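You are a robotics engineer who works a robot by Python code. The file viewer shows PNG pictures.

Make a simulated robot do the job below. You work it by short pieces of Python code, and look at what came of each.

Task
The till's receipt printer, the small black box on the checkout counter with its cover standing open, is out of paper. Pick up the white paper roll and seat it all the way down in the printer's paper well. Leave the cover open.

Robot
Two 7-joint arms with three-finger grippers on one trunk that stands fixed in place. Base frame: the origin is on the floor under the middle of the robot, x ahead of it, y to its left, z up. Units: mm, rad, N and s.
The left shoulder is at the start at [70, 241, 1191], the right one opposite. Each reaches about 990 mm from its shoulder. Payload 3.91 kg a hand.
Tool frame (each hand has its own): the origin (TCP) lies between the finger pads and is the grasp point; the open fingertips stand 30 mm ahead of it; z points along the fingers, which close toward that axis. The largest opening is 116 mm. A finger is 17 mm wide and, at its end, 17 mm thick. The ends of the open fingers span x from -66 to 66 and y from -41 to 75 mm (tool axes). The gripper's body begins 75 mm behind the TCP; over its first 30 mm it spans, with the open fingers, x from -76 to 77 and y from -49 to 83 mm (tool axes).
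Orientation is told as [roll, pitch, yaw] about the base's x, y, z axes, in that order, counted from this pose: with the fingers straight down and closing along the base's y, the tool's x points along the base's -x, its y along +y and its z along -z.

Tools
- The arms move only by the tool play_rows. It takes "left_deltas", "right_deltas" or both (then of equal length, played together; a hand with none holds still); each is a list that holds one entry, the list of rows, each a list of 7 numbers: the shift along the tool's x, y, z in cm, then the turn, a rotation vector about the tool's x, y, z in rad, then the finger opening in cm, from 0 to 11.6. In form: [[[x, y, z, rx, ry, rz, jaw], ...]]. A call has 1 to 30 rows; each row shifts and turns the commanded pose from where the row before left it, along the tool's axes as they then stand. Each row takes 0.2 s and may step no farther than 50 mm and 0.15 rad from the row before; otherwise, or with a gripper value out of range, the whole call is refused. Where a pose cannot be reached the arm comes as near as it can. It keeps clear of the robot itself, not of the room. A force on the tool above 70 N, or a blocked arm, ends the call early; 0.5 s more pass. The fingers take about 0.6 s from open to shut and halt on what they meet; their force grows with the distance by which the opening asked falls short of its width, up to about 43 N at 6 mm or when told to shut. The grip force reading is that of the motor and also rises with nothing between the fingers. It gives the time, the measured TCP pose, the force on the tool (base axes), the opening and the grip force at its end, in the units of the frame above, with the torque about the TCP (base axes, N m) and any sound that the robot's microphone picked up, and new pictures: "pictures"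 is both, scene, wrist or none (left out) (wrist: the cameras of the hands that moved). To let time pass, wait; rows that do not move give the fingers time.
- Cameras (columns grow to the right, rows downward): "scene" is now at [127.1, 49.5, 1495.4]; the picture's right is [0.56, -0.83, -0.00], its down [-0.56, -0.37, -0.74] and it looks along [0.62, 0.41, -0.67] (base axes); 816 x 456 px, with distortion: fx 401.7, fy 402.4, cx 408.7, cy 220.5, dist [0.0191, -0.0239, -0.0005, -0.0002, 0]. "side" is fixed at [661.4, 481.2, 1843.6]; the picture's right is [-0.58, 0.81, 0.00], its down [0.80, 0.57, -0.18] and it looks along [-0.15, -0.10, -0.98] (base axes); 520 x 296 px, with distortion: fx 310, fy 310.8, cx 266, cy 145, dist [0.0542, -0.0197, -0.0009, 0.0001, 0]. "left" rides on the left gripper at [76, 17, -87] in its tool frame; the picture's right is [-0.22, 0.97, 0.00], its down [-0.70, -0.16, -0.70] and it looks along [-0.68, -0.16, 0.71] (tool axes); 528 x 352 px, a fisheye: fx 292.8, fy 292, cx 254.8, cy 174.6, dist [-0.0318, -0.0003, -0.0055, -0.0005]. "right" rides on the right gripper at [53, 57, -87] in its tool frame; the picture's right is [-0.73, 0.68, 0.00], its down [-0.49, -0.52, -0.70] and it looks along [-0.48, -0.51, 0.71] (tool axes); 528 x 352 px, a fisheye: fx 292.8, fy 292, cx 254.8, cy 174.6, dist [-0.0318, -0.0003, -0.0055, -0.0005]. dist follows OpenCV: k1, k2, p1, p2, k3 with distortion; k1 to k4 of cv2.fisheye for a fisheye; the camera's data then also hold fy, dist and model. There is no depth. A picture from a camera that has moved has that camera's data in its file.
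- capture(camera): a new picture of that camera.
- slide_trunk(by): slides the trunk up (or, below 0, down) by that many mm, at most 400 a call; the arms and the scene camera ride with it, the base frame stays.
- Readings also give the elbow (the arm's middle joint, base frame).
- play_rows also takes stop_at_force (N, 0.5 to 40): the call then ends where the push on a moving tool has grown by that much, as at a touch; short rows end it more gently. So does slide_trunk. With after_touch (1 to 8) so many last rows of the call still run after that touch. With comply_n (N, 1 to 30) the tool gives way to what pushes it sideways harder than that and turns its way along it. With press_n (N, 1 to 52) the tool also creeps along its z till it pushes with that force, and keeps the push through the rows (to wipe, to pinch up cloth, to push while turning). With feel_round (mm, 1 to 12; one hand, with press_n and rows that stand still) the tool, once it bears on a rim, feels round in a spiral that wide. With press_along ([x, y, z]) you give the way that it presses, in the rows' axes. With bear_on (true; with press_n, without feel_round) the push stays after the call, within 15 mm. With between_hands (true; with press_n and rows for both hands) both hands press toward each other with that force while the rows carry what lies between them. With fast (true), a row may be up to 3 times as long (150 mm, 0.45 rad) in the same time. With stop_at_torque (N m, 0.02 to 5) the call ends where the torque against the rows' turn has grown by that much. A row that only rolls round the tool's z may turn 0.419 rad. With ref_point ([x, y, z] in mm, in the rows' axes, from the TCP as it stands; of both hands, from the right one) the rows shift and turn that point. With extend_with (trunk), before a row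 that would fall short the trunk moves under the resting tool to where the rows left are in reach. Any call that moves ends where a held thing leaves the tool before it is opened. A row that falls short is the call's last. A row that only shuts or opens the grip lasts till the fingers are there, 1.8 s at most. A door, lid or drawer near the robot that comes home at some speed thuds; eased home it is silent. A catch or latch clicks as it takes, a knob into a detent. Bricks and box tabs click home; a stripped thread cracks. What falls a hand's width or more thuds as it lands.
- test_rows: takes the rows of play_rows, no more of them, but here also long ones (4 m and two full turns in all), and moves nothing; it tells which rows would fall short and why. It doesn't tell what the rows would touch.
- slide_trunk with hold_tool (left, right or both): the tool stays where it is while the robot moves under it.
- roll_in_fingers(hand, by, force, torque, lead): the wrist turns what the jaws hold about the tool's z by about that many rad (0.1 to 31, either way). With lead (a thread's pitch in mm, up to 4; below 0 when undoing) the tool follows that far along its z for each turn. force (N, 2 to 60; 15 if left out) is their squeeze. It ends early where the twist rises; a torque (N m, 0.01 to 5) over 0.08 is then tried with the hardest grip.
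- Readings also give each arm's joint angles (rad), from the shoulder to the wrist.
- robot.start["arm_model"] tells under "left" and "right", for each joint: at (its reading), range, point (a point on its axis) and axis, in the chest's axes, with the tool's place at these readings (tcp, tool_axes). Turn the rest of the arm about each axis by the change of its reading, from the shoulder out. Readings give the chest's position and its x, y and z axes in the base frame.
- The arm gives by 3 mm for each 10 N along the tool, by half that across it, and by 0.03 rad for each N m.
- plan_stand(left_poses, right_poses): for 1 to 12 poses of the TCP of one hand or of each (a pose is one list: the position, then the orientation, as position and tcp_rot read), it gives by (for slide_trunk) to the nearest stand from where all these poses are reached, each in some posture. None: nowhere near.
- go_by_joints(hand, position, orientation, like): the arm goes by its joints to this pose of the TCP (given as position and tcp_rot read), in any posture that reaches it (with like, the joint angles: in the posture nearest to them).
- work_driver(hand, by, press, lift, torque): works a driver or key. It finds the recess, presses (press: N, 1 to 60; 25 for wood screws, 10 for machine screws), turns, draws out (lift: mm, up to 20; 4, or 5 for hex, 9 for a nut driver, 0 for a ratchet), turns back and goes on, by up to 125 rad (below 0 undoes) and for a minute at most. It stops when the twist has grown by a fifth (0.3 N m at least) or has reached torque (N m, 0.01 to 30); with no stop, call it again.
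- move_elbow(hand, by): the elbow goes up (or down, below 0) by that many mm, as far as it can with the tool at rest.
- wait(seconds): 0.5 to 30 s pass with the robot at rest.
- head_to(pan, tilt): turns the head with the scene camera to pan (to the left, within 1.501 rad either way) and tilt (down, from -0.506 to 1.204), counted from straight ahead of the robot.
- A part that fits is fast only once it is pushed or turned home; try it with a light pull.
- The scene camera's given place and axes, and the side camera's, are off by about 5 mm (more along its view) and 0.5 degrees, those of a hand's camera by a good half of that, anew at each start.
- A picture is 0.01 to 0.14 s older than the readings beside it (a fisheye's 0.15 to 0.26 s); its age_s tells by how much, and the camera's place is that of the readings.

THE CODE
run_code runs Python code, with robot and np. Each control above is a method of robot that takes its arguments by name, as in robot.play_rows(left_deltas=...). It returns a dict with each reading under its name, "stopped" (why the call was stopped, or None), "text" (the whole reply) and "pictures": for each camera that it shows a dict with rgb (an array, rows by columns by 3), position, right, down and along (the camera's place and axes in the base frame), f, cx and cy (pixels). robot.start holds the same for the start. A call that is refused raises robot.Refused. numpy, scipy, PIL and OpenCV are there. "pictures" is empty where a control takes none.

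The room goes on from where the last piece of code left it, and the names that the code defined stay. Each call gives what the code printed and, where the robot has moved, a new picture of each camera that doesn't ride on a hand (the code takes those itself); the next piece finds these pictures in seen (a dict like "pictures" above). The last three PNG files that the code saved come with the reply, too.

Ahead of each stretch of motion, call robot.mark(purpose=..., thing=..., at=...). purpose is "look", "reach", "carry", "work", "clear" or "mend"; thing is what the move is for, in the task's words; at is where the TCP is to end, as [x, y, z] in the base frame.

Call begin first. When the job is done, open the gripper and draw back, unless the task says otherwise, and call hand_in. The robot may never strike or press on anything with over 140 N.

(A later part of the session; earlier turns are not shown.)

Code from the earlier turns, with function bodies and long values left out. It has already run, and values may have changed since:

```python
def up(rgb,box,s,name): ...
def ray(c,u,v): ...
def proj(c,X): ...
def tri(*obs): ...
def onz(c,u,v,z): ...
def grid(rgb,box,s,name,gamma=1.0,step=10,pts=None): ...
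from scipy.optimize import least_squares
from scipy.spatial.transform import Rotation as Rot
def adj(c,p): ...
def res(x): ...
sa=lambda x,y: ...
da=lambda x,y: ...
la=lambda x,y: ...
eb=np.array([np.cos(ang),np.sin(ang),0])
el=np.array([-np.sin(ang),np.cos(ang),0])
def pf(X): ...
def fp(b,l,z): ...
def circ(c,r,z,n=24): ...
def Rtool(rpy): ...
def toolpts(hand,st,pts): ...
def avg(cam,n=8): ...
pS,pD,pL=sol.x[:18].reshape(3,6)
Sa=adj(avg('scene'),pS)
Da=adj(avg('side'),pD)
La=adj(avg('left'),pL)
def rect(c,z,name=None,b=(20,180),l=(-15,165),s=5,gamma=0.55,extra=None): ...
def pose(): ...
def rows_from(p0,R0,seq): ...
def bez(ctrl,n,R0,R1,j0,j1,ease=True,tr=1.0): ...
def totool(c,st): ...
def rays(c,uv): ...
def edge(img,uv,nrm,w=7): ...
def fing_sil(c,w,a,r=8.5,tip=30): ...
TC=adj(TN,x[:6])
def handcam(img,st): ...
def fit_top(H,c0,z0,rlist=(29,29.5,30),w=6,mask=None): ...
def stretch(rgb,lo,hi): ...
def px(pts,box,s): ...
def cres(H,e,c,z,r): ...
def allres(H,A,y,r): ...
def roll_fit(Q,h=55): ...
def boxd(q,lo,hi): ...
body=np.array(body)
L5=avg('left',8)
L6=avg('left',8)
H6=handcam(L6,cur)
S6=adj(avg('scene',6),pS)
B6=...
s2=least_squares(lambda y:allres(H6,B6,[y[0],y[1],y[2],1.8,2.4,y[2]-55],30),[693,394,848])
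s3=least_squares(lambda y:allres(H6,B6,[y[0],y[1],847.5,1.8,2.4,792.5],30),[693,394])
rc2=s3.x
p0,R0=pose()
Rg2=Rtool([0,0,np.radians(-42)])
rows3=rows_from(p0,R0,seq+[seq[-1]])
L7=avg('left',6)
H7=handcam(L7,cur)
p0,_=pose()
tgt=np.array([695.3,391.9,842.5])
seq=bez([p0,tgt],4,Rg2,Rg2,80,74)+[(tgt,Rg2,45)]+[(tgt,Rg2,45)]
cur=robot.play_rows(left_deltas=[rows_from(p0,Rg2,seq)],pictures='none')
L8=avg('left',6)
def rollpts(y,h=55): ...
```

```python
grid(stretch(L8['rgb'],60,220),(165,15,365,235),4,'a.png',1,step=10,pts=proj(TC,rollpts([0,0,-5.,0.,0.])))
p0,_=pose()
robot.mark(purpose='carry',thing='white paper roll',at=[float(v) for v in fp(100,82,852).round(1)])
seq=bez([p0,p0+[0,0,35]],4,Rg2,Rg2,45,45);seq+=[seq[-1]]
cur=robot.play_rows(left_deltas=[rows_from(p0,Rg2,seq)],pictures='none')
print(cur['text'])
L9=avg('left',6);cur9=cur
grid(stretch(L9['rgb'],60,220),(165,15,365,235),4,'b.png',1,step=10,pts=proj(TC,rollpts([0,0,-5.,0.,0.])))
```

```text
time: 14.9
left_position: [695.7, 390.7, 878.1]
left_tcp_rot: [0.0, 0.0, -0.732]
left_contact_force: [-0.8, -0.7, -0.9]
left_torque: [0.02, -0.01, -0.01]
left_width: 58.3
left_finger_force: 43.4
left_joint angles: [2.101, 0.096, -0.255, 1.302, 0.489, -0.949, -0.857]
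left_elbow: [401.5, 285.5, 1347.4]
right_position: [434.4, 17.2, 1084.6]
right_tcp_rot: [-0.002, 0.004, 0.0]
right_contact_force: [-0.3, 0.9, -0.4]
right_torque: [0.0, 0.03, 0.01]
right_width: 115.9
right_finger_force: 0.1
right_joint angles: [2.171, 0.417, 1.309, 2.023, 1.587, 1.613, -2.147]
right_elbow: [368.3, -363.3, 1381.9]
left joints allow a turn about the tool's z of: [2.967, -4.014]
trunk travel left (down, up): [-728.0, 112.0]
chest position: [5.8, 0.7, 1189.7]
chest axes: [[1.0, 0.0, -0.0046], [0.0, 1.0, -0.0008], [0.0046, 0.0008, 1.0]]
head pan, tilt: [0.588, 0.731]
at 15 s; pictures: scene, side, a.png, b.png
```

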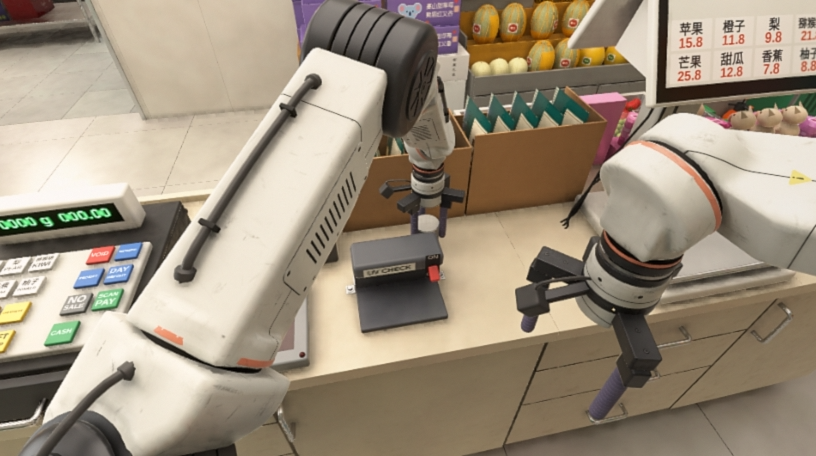

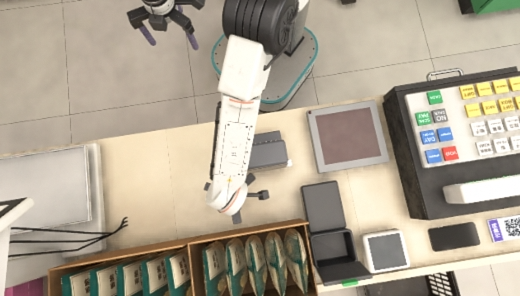

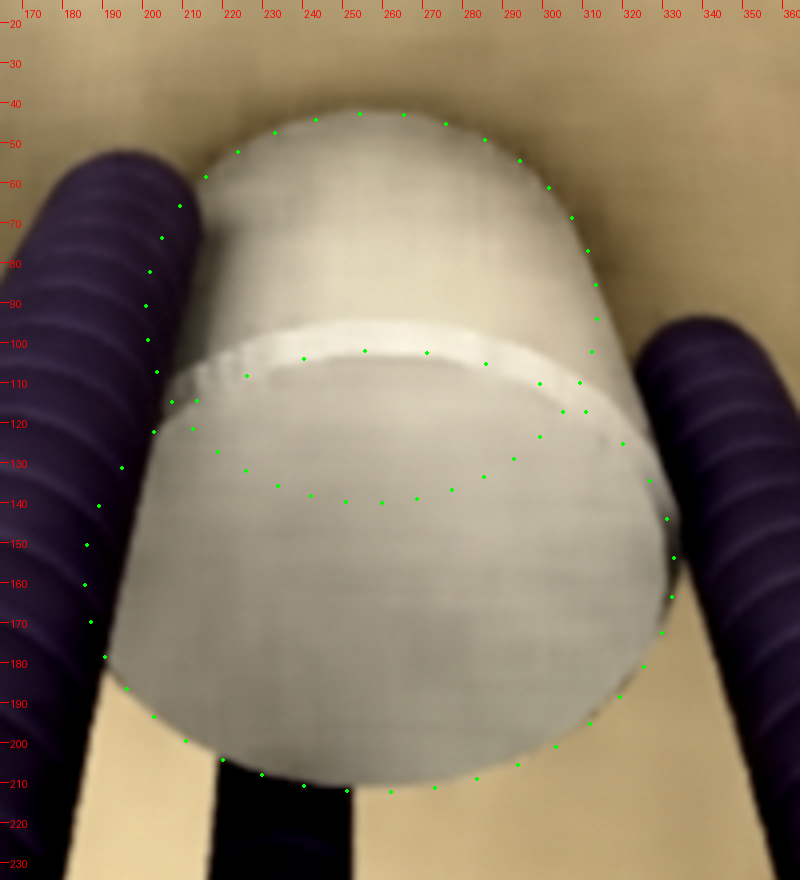

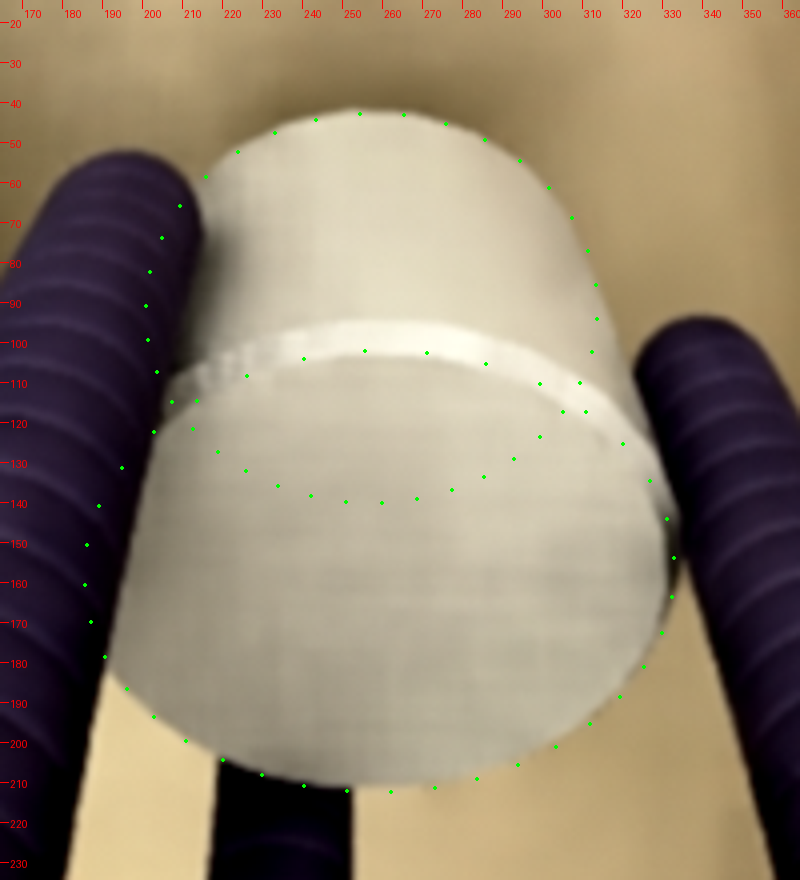

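```python
body[np.isclose(body[:,2],66),2]=53
p0,_=pose();Rh=Rtool([0,0,np.radians(11)])
ctrl=[p0,p0+[0,0,100],fp(-105,-120,1000),fp(-140,40,1000),fp(-100,145,995),fp(60,88,1000),fp(92,84,948)]
seq=bez(ctrl,22,Rg2,Rh,45,45,tr=0.9)
cl=np.array([[min(boxd(pf(w),(-260,-200,790),(-170,-15,923)) for w in q+body@Q.T),min(boxd(pf(w),(-2,-700,790),(200,2,1012)) for w in q+body@Q.T)] for q,Q,j in seq]);print(cl.round().T)
assert cl.min()>19
rows=rows_from(p0,Rg2,seq+[seq[-1]]*2)
t=robot.test_rows(left_deltas=[rows])['text'];print(t);assert 'every row' in t
cur=robot.play_rows(left_deltas=[rows],pictures='none')
print(cur['text'],pf(cur['left_position']))
L10=avg('left',8);H10=handcam(L10,cur);cur10=cur
grid(L10['rgb'],(0,0,528,352),3,'a.png',0.6,step=20,pts=proj(TC,rollpts([0,0,-5.,0.,0.])))
```

```text
[[ 36.  38.  38.  36.  33.  31.  32.  32.  34.  38.  46.  65.  92. 121.
  148. 172. 189. 203. 216. 227. 232. 232.]
 [ 22.  22.  22.  23.  31.  42.  53.  59.  62.  62.  61.  61.  57.  46.
   41.  46.  47.  43.  38.  32.  27.  20.]]
every row is in reach
time: 20.6
left_position: [641.2, 726.1, 948.4]
left_tcp_rot: [-0.003, -0.002, 0.189]
left_contact_force: [0.0, -0.5, -1.0]
left_mean force: [-0.18, 0.1, -1.25]
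left_torque: [-0.01, -0.01, 0.01]
left_width: 58.3
left_finger_force: 43.1
left_joint angles: [1.916, 0.588, -0.49, 0.618, 0.733, -1.494, -0.171]
left_elbow: [359.3, 455.0, 1263.8]
right_position: [434.3, 17.4, 1084.6]
right_tcp_rot: [-0.002, 0.004, 0.0]
right_contact_force: [-0.5, -0.1, 0.1]
right_mean force: [0.05, -0.12, -0.04]
right_torque: [0.0, -0.01, 0.01]
right_width: 115.9
right_finger_force: 0.0
right_joint angles: [2.169, 0.421, 1.309, 2.025, 1.587, 1.613, -2.147]
right_elbow: [363.0, -363.6, 1382.4]
left joints allow a turn about the tool's z of: [2.967, -3.142]
trunk travel left (down, up): [-728.0, 112.0]
chest position: [4.4, 2.3, 1191.1]
chest axes: [[1.0, 0.0, -0.0043], [0.0, 1.0, -0.0019], [0.0043, 0.0019, 1.0]]
head pan, tilt: [0.588, 0.731] [ 92.4  83.9 948.4]
at 21 s; pictures: scene, side, a.png
```

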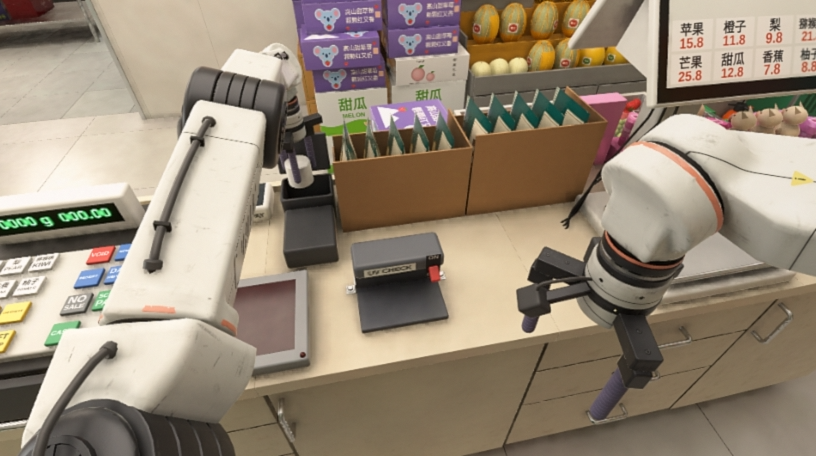

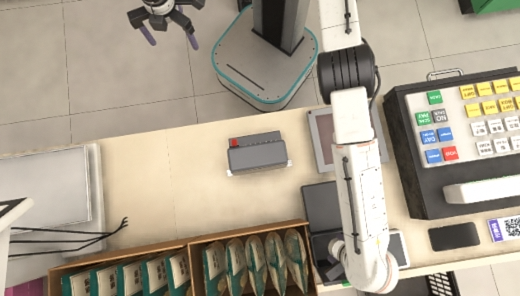

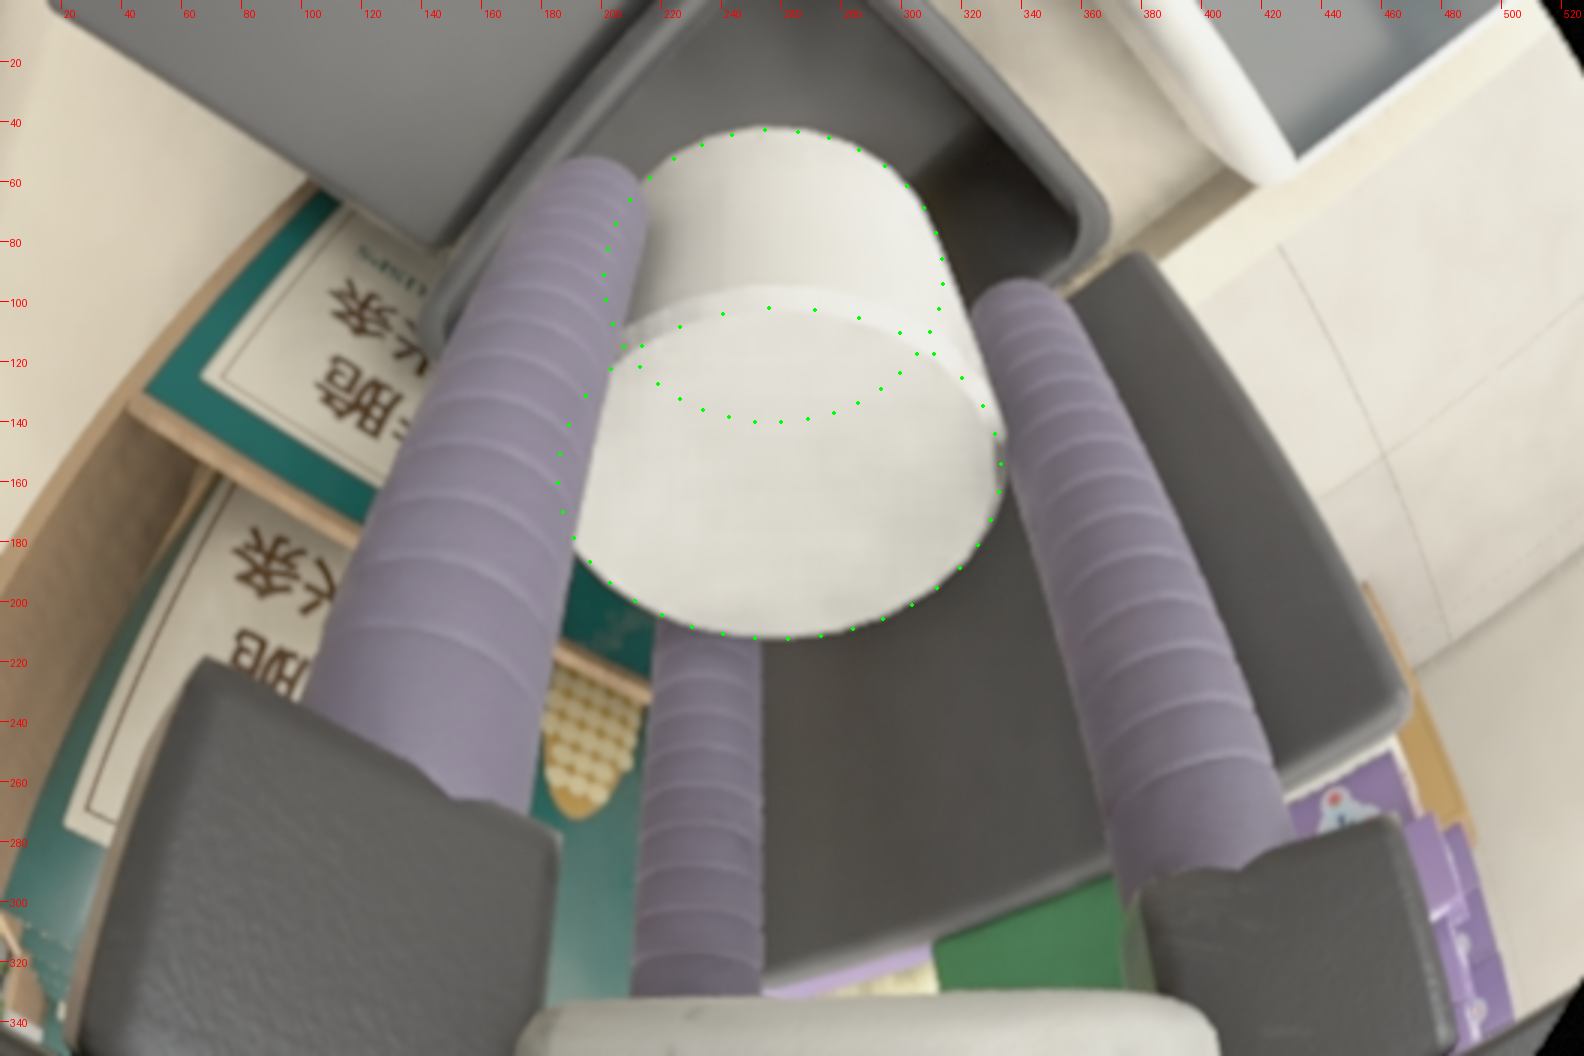

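```python
rect(H10,873,'a.png',s=6,gamma=0.6)
grid(L10['rgb'],(290,0,490,290),4,'b.png',0.6)
S10=adj(avg('scene',6),pS)
grid(S10['rgb'],(265,95,345,225),8,'c.png',0.55)
for n,ob in {'covBL':[(H10,378.5,83.5),(Sa,280,173.5),(Da,359,260.5),(La,459.7,136)],'covTL':[(H10,470,232),(Da,372,275.5),(La,495,189)]}.items():
    X,e=tri(*ob);print(n,pf(X),e)
print(pf(H10['position']),pf(L10['position']))
```

```text
covBL [134.  139.3 891.7] [3.6, 2.1, 1.0, 1.1]
covTL [153.2 139.6 985.5] [2.3, 0.5, 2.4]
[  38.6  137.5 1034.3] [  36.8  141.1 1034.6]
at 21 s; pictures: a.png, b.png, c.png
```

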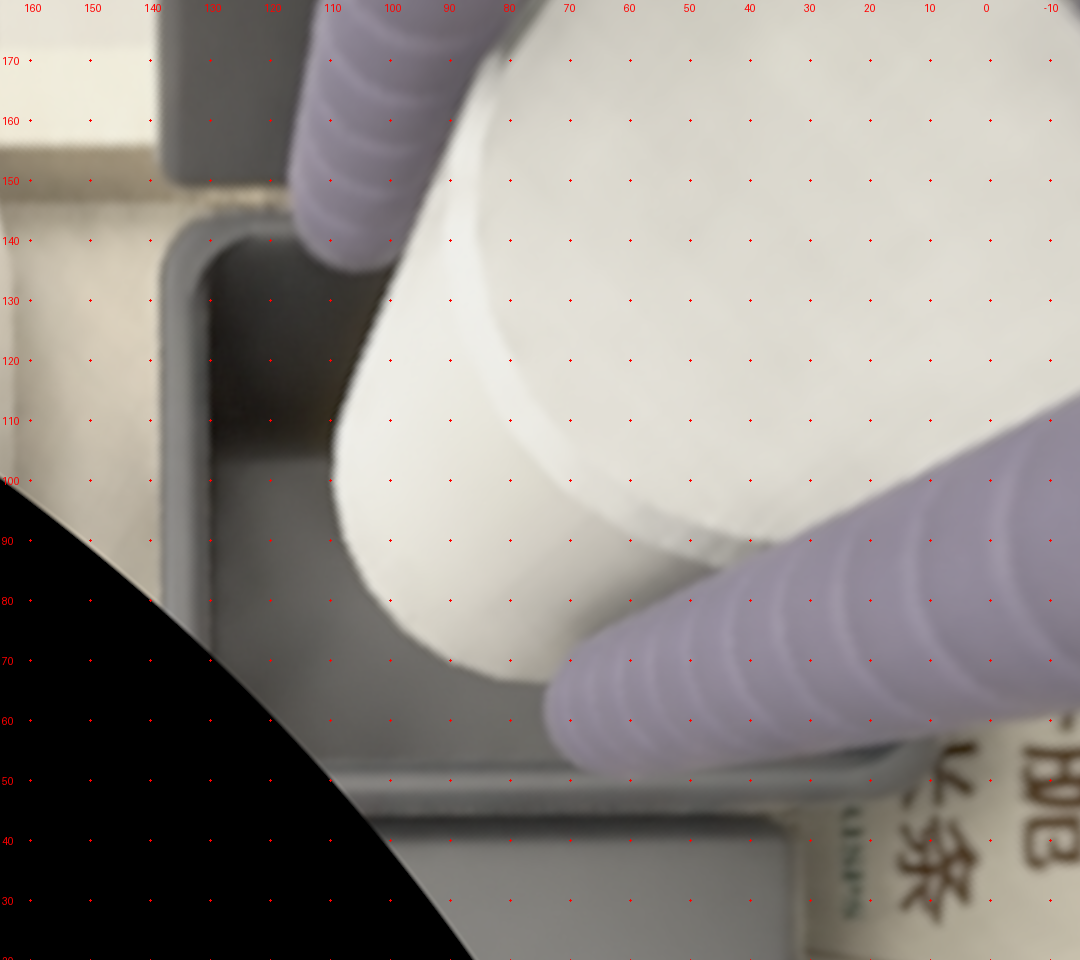

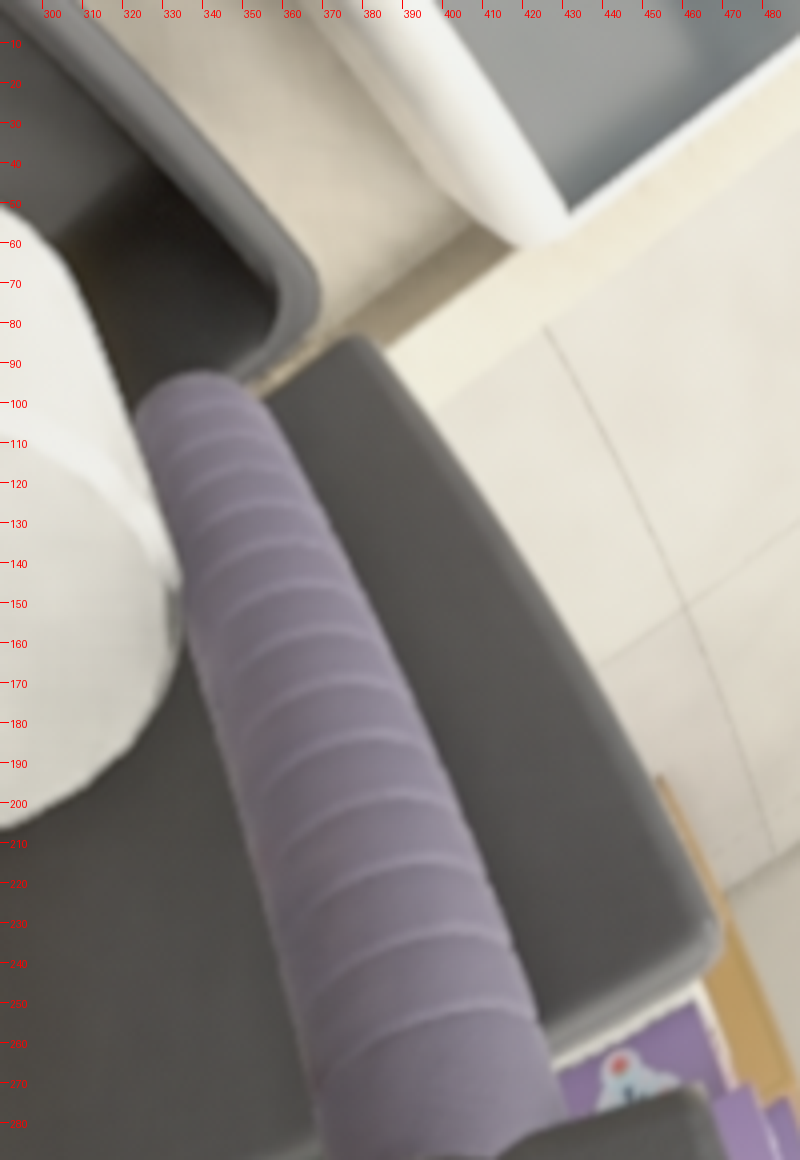

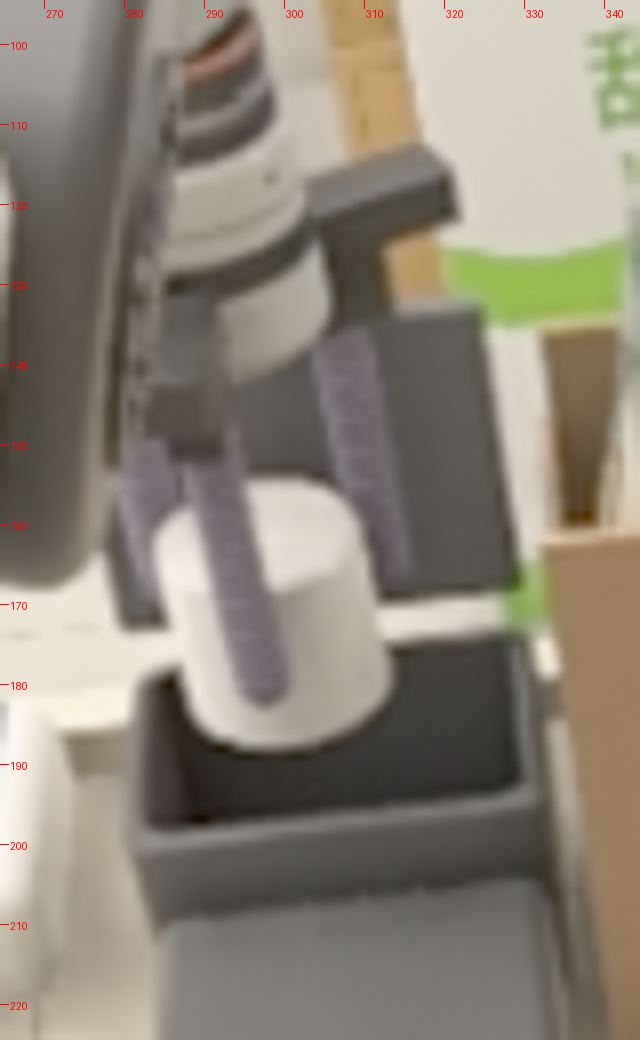

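```python
L10=avg('left',16);H10=handcam(L10,cur)
grid(stretch(L10['rgb'],15,150),(280,0,385,110),9,'a.png',0.8)
grid(stretch(L10['rgb'],50,150),(130,0,260,130),8,'b.png',1)
grid(stretch(La['rgb'],20,150),(345,85,465,195),8,'c.png',0.9)
im=rect(H10,873,s=2,b=(20,180),l=(-15,165)).mean(2)
bs=np.arange(180,20,-.5);ls=np.arange(165,-15,-.5)
pr=im[:,(ls<100)&(ls>80)].mean(1);print([(b,int(v)) for b,v in zip(bs.tolist(),pr) if 40<b<60])
pr=im[:,(ls<124)&(ls>119)].mean(1);print([(b,int(v)) for b,v in zip(bs.tolist(),pr) if 128<b<152])
pr=im[(bs<125)&(bs>110)].mean(0);print([(b,int(v)) for b,v in zip(ls.tolist(),pr) if 126<b<141])
```

```text
[(59.5, 56), (59.0, 56), (58.5, 55), (58.0, 55), (57.5, 55), (57.0, 54), (56.5, 54), (56.0, 54), (55.5, 54), (55.0, 53), (54.5, 54), (54.0, 54), (53.5, 53), (53.0, 50), (52.5, 48), (52.0, 49), (51.5, 56), (51.0, 65), (50.5, 74), (50.0, 80), (49.5, 81), (49.0, 77), (48.5, 69), (48.0, 60), (47.5, 52), (47.0, 48), (46.5, 46), (46.0, 44), (45.5, 43), (45.0, 41), (44.5, 33), (44.0, 21), (43.5, 14), (43.0, 14), (42.5, 17), (42.0, 19), (41.5, 23), (41.0, 27), (40.5, 34)]
[(151.5, 37), (151.0, 36), (150.5, 35), (150.0, 36), (149.5, 45), (149.0, 61), (148.5, 83), (148.0, 102), (147.5, 113), (147.0, 112), (146.5, 100), (146.0, 85), (145.5, 72), (145.0, 64), (144.5, 59), (144.0, 57), (143.5, 58), (143.0, 63), (142.5, 67), (142.0, 68), (141.5, 64), (141.0, 56), (140.5, 46), (140.0, 38), (139.5, 33), (139.0, 29), (138.5, 26), (138.0, 24), (137.5, 23), (137.0, 22), (136.5, 20), (136.0, 19), (135.5, 19), (135.0, 18), (134.5, 17), (134.0, 17), (133.5, 16), (133.0, 16), (132.5, 15), (132.0, 15), (131.5, 15), (131.0, 14), (130.5, 14), (130.0, 14), (129.5, 14), (129.0, 13), (128.5, 13)]
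[(140.5, 174), (140.0, 175), (139.5, 172), (139.0, 154), (138.5, 120), (138.0, 89), (137.5, 82), (137.0, 89), (136.5, 92), (136.0, 90), (135.5, 87), (135.0, 84), (134.5, 79), (134.0, 71), (133.5, 62), (133.0, 51), (132.5, 42), (132.0, 36), (131.5, 33), (131.0, 29), (130.5, 20), (130.0, 10), (129.5, 5), (129.0, 5), (128.5, 5), (128.0, 6), (127.5, 6), (127.0, 6), (126.5, 6)]
at 21 s; pictures: a.png, b.png, c.png
```

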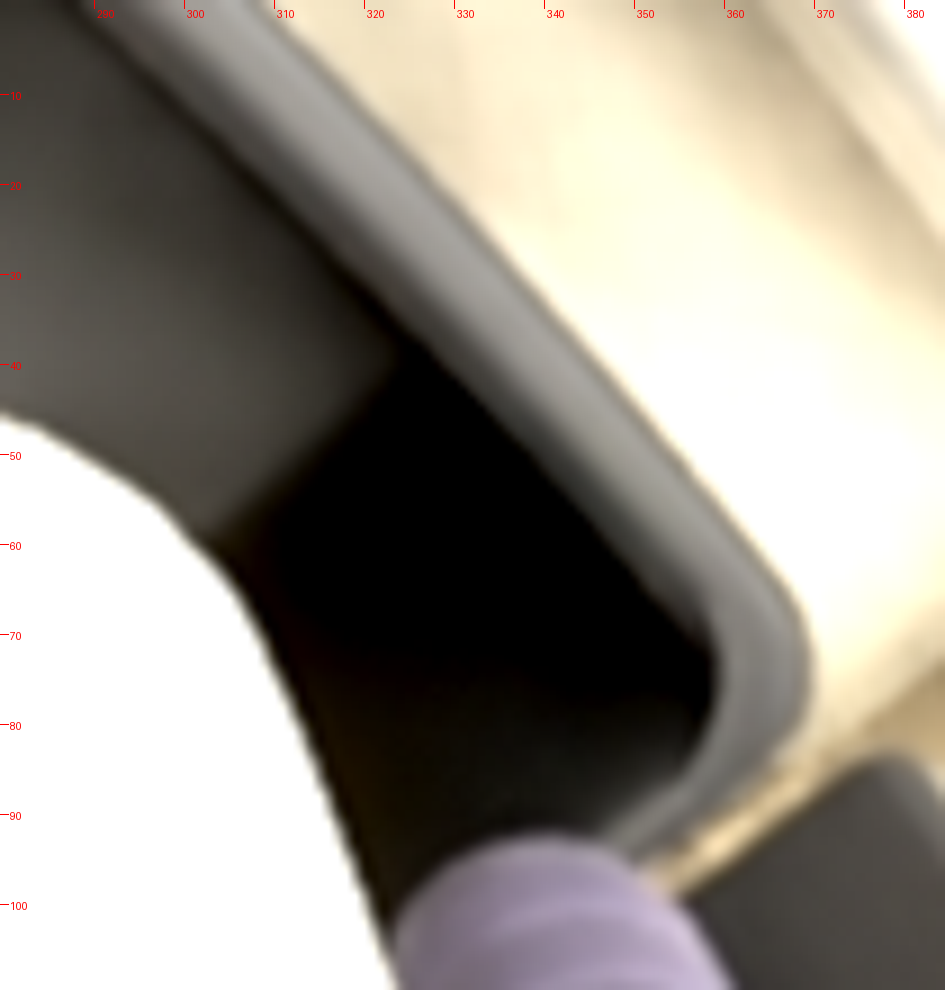

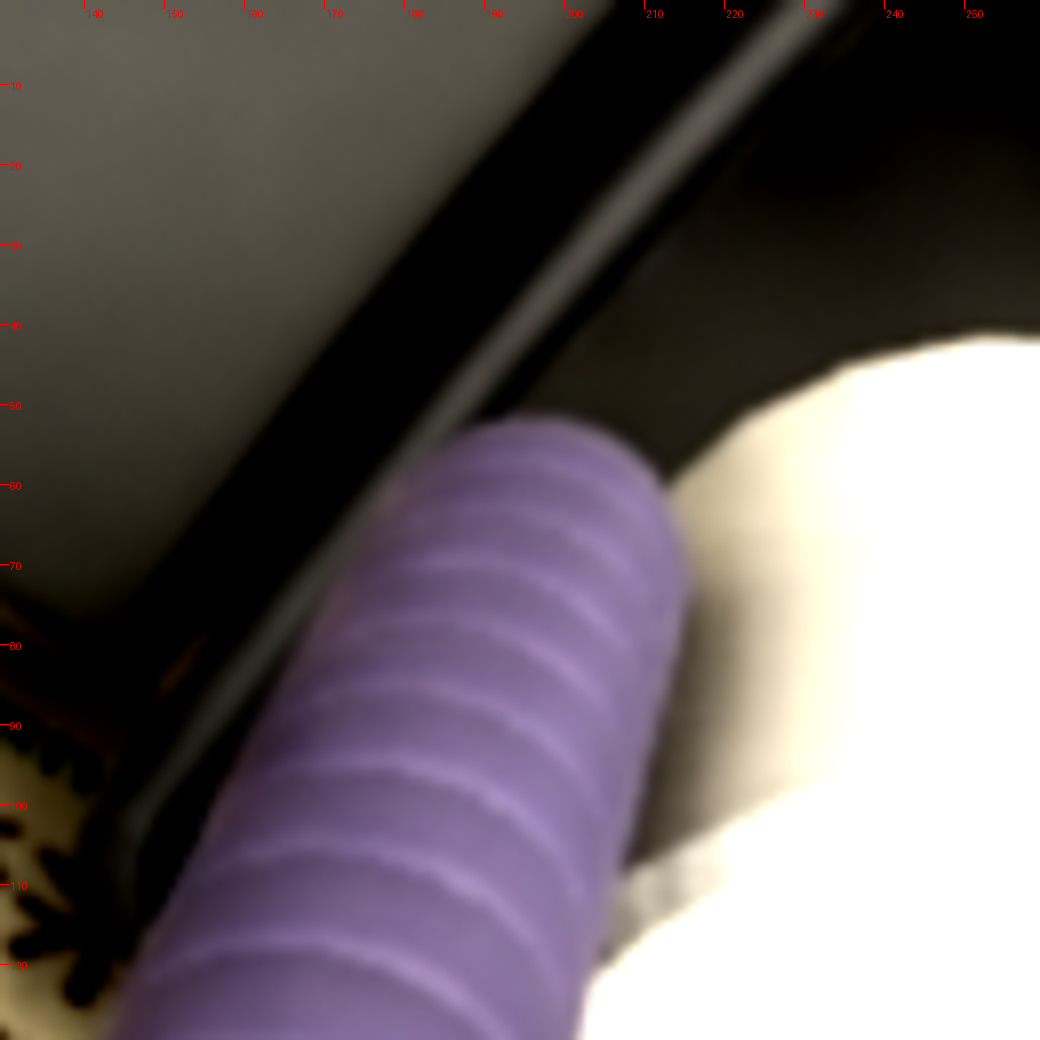

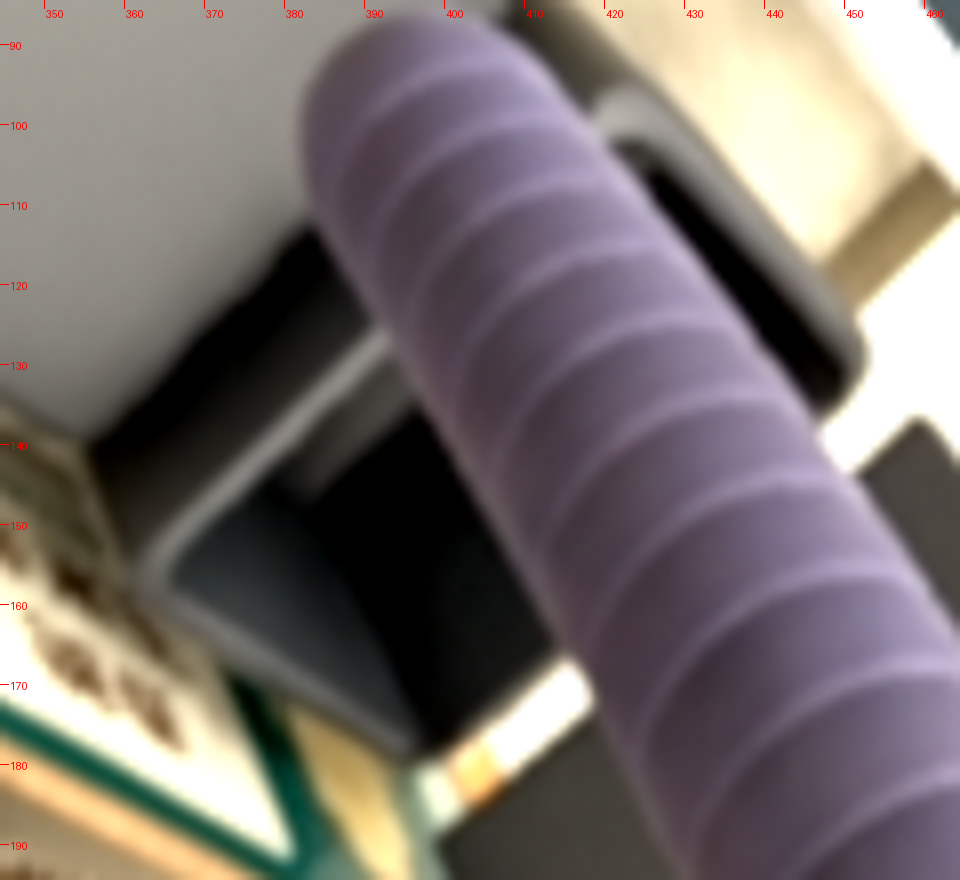

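```python
def U(a): return np.array([np.cos(np.radians(a)),np.sin(np.radians(a)),0])
views=[(Sa,'right',(500,200),5,{'t':[(330,(678,795)),(330,(810,793)),(90,(225,230)),(90,(187,290))],'b':[(330,(652,848)),(330,(772,850))],'f':[(330,(481,1062)),(90,(141,627))]}),
(Sa,'left',(190,50),6,{'t':[(330,(315,652)),(330,(405,655)),(210,(738,406)),(210,(768,437))],'b':[(330,(325,708)),(330,(412,708)),(210,(775,487))],'f':[(330,(490,1010)),(210,(783,803))]}),
(Da,'left',(295,95),9,{'t':[(90,(745,600)),(90,(697,665)),(210,(150,527)),(210,(187,603))],'b':[],'f':[(90,(537,662)),(210,(128,618))]})]
def rf(y):
    out=[]
    for i,(c,h,box,s,F) in enumerate(views):
        off=y[4+2*i:6+2*i]
        for k,lst in F.items():
            for a,p in lst:
                uv=px([p],box,s)[0]
                cand=[66.5*U(a)+[0,0,21.5]] if k=='f' else [y[0]*U(a)+sg*y[1]*U(a+90)+[0,0,y[2] if k=='t' else y[3]] for sg in(1,-1)]
                d=proj(c,toolpts(h,robot.start,cand))+off-uv;out+=list(d[np.argmin(np.linalg.norm(d,axis=1))])
    return np.array(out)
s4=least_squares(rf,[78,11,-103,-83,0,0,0,0,0,0]);print(s4.x.round(1),s4.fun.std())
fp_=[37.65*U(a)+[0,0,21.5] for a in(90,210,330)]
y=s4.x;rl=[y[0]*U(a)+sg*y[1]*U(a+90)+[0,0,z] for a in(210,330) for sg in(1,-1) for z in y[2:4]]
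def Hpt(b,l,z):
    c=pf(H10['position']);k=(c[2]-z)/(c[2]-873);return fp(c[0]+(b-c[0])*k,c[1]+(l-c[1])*k,z)
wp=[Hpt(49.7,l,z) for z in(873,879) for l in(30,60,90,120)]+[Hpt(145.8,l,z) for z in(873,879) for l in(20,40)]
grid(S10['rgb'],(268,105,340,210),10,'a.png',0.55,pts=proj(S10,np.r_[toolpts('left',cur,np.r_[rollpts([0,0,-5.,0.,0.]),fp_,rl]),wp]))
c=pf(H10['position'])
for n,uv in {'bot':(372,87),'top in':(445,244),'top out':(447,249.5),'top in2':(340,295),'top out2':(341,301)}.items():
    _,d=ray(H10,*uv);d=np.array([d@eb,d@el,d[2]]);print(n,[(c+d*(b-c[0])/d[0]).round(1) for b in((131,133,135) if n=='bot' else(148,151,154))])
```

```text
[  77.4   10.3 -104.   -88.3   -1.3   -0.5   -1.1    1.4    0.9   -0.7] 0.7027045267255105
bot [array([131. , 132.8, 899.6]), array([133. , 132.7, 896.6]), array([135. , 132.6, 893.7])]
top in [array([148. , 127.4, 988.7]), array([151. , 127.1, 987.5]), array([154. , 126.8, 986.3])]
top out [array([148. , 127.3, 991.3]), array([151. , 127. , 990.1]), array([154. , 126.8, 988.9])]
top in2 [array([148. ,  76.7, 989.1]), array([151. ,  75. , 987.9]), array([154. ,  73.3, 986.7])]
top out2 [array([148. ,  76.7, 992.1]), array([151. ,  75.1, 991. ]), array([154. ,  73.4, 989.8])]
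at 21 s; pictures: a.png
```

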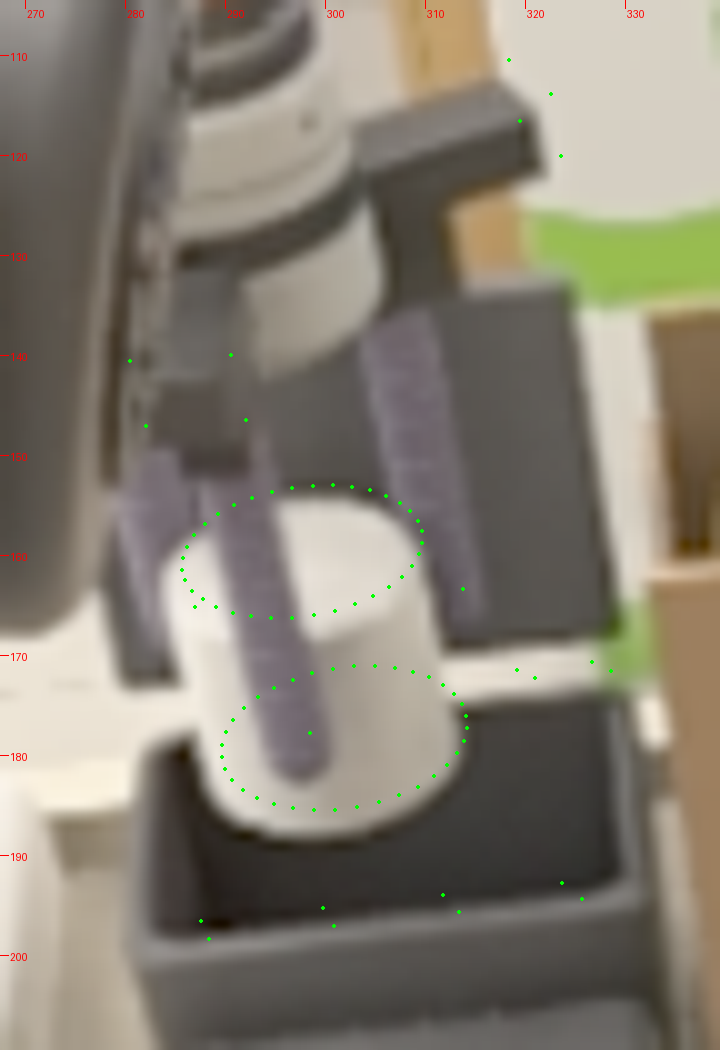

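```python
from scipy.optimize import minimize
M=np.array([eb,el,[0,0,1.]])
def Rpose(dl,th,ps): # th: top leans to front, ps: top leans to left
    return Rot.from_rotvec(-np.radians(th)*el-np.radians(ps)*eb).as_matrix()@Rtool([0,0,np.radians(14.3-dl)])
tt=np.linspace(0,2*np.pi,72,endpoint=False)
rollP=np.array([[30*np.cos(t),30*np.sin(t),z] for t in tt for z in(-2,50)]);rollB=np.array([[28.2*np.cos(t),28.2*np.sin(t),52.3] for t in tt])
railP=np.array([r*U(a)+sg*10.5*U(a+90)+[0,0,-87] for a in(90,210) for sg in(1,-1) for r in np.arange(30,77.6,.5)])
G=dict(f=53.3,bk=134.3,lf=130,rt=20,floor=798,rim=875)
def clear(v,w=63):
    b,l,z,dl,th,ps=v;R=M@Rpose(dl,th,ps);p=np.array([b,l,z]);o_={}
    W=p+rollP@R.T;o_['rollback']=G['bk']-W[:,0].max();o_['floor']=(p+rollB@R.T)[:,2].min()-G['floor']
    F=[]
    for a in(90,210,330):
        c=p+R@((w/2+8.5)*U(a)+[0,0,21.5]);F+=[c,c+R[:,2]*min(0,(G['rim']-c[2])/R[2,2])]
    F=np.array(F);o_['ffront']=F[:,0].min()-8.5-G['f'];o_['fback']=G['bk']-F[:,0].max()-8.5;o_['fleft']=G['lf']-F[:,1].max()-8.5;o_['fright']=F[:,1].min()-8.5-G['rt']
    W=p+railP@R.T;db=(133+.234*(W[:,2]-896.6)-W[:,0])*.974;dl_=W[:,1]-138.5
    d=np.where((db>0)&(dl_>0),np.hypot(db,dl_),np.maximum(db,dl_));n=len(d)//2;o_['railA']=d[:n].min();o_['railB']=d[n:].min()
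    o_['drop']=(p+R@[0,0,52.3])[2]-G['floor'];return o_
mg=dict(rollback=1.2,floor=0,ffront=0,fback=0,fleft=1.5,fright=1.5,railA=1.5,railB=1.5)
for pm in(0,4,7,10,13):
    r=minimize(lambda v:clear(v)['drop'],[101,85,880,2,1,pm*.8],method='SLSQP',bounds=[(90,110),(60,100),(840,930),(-8,10),(-2,6),(0,pm)],constraints={'type':'ineq','fun':lambda v:np.array([clear(v)[k]-m for k,m in mg.items()])})
    print(pm,r.x.round(1),{k:round(float(x),1) for k,x in clear(r.x).items()})
```

```text
0 [101.9  86.1 868.1   2.1   1.4   0. ] {'rollback': 1.2, 'floor': 17.2, 'ffront': -0.0, 'fback': 2.1, 'fleft': 1.5, 'fright': 22.3, 'railA': 1.5, 'railB': 1.5, 'drop': 17.9}
4 [102.   85.4 862.2   2.7   1.2   4. ] {'rollback': 1.2, 'floor': 10.0, 'ffront': 0.0, 'fback': 1.7, 'fleft': 1.5, 'fright': 19.9, 'railA': 1.5, 'railB': 1.5, 'drop': 12.1}
7 [102.1  84.2 858.5   3.    1.2   7. ] {'rollback': 1.2, 'floor': 5.1, 'ffront': 0.0, 'fback': 1.5, 'fleft': 1.5, 'fright': 17.7, 'railA': 1.5, 'railB': 1.5, 'drop': 8.6}
10 [102.1  82.6 855.4   3.1   1.1  10. ] {'rollback': 1.2, 'floor': 1.0, 'ffront': -0.0, 'fback': 1.3, 'fleft': 1.5, 'fright': 15.2, 'railA': 1.5, 'railB': 1.5, 'drop': 5.9}
13 [102.2  82.1 854.7   3.2   1.1  10.9] {'rollback': 1.2, 'floor': 0.0, 'ffront': 0.0, 'fback': 1.3, 'fleft': 1.5, 'fright': 14.5, 'railA': 1.5, 'railB': 1.5, 'drop': 5.3}
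at 21 s; pictures: none, as the robot has not moved
```

```python
p0,_=pose();Ri=Rpose(3,1.2,7)
tgt=fp(99.5,84.2,910)
robot.mark(purpose='carry',thing='white paper roll',at=[float(v) for v in fp(102,84,855).round(1)])
seq=bez([p0,tgt],8,Rh,Ri,45,45,ease=False);seq+=[seq[-1]]*2
cur=robot.play_rows(left_deltas=[rows_from(p0,Rh,seq)],pictures='none',stop_at_force=4)
print(cur['text'],pf(cur['left_position']))
L11=avg('left',10);H11=handcam(L11,cur);cur11=cur
rect(H10,879,'a.png',s=5,gamma=0.6);rect(H11,879,'b.png',s=5,gamma=0.6)
grid(L11['rgb'],(0,0,528,352),3,'c.png',0.6,step=20,pts=proj(TC,rollpts([0,0,-5.,0.,0.])))
print(pf(H11['position']))
```

```text
time: 22.7
left_position: [646.0, 730.6, 908.8]
left_tcp_rot: [-0.09, -0.083, 0.2]
left_contact_force: [0.1, -0.4, 1.2]
left_mean force: [0.07, -0.21, -0.3]
left_torque: [0.13, 0.02, -0.03]
left_width: 58.3
left_finger_force: 42.8
left_joint angles: [1.848, 0.654, -0.405, 0.583, 0.782, -1.424, -0.255]
left_elbow: [351.6, 480.5, 1241.2]
right_position: [434.4, 17.3, 1084.6]
right_tcp_rot: [-0.002, 0.002, 0.0]
right_contact_force: [0.3, 0.4, 0.0]
right_mean force: [-0.36, 0.12, 0.09]
right_torque: [0.01, 0.03, 0.01]
right_width: 115.9
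right_finger_force: 0.0
right_joint angles: [2.169, 0.421, 1.309, 2.025, 1.587, 1.613, -2.147]
right_elbow: [363.0, -363.6, 1382.4]
left joints allow a turn about the tool's z of: [2.793, -3.316]
trunk travel left (down, up): [-728.0, 112.0]
chest position: [4.4, 2.3, 1191.1]
chest axes: [[1.0, 0.0, -0.0043], [0.0, 1.0, -0.0019], [0.0043, 0.0019, 1.0]]
head pan, tilt: [0.588, 0.731] [ 99.   83.8 908.8]
[ 43.1 146.6 986.8]
at 23 s; pictures: scene, side, a.png, b.png, c.png
```

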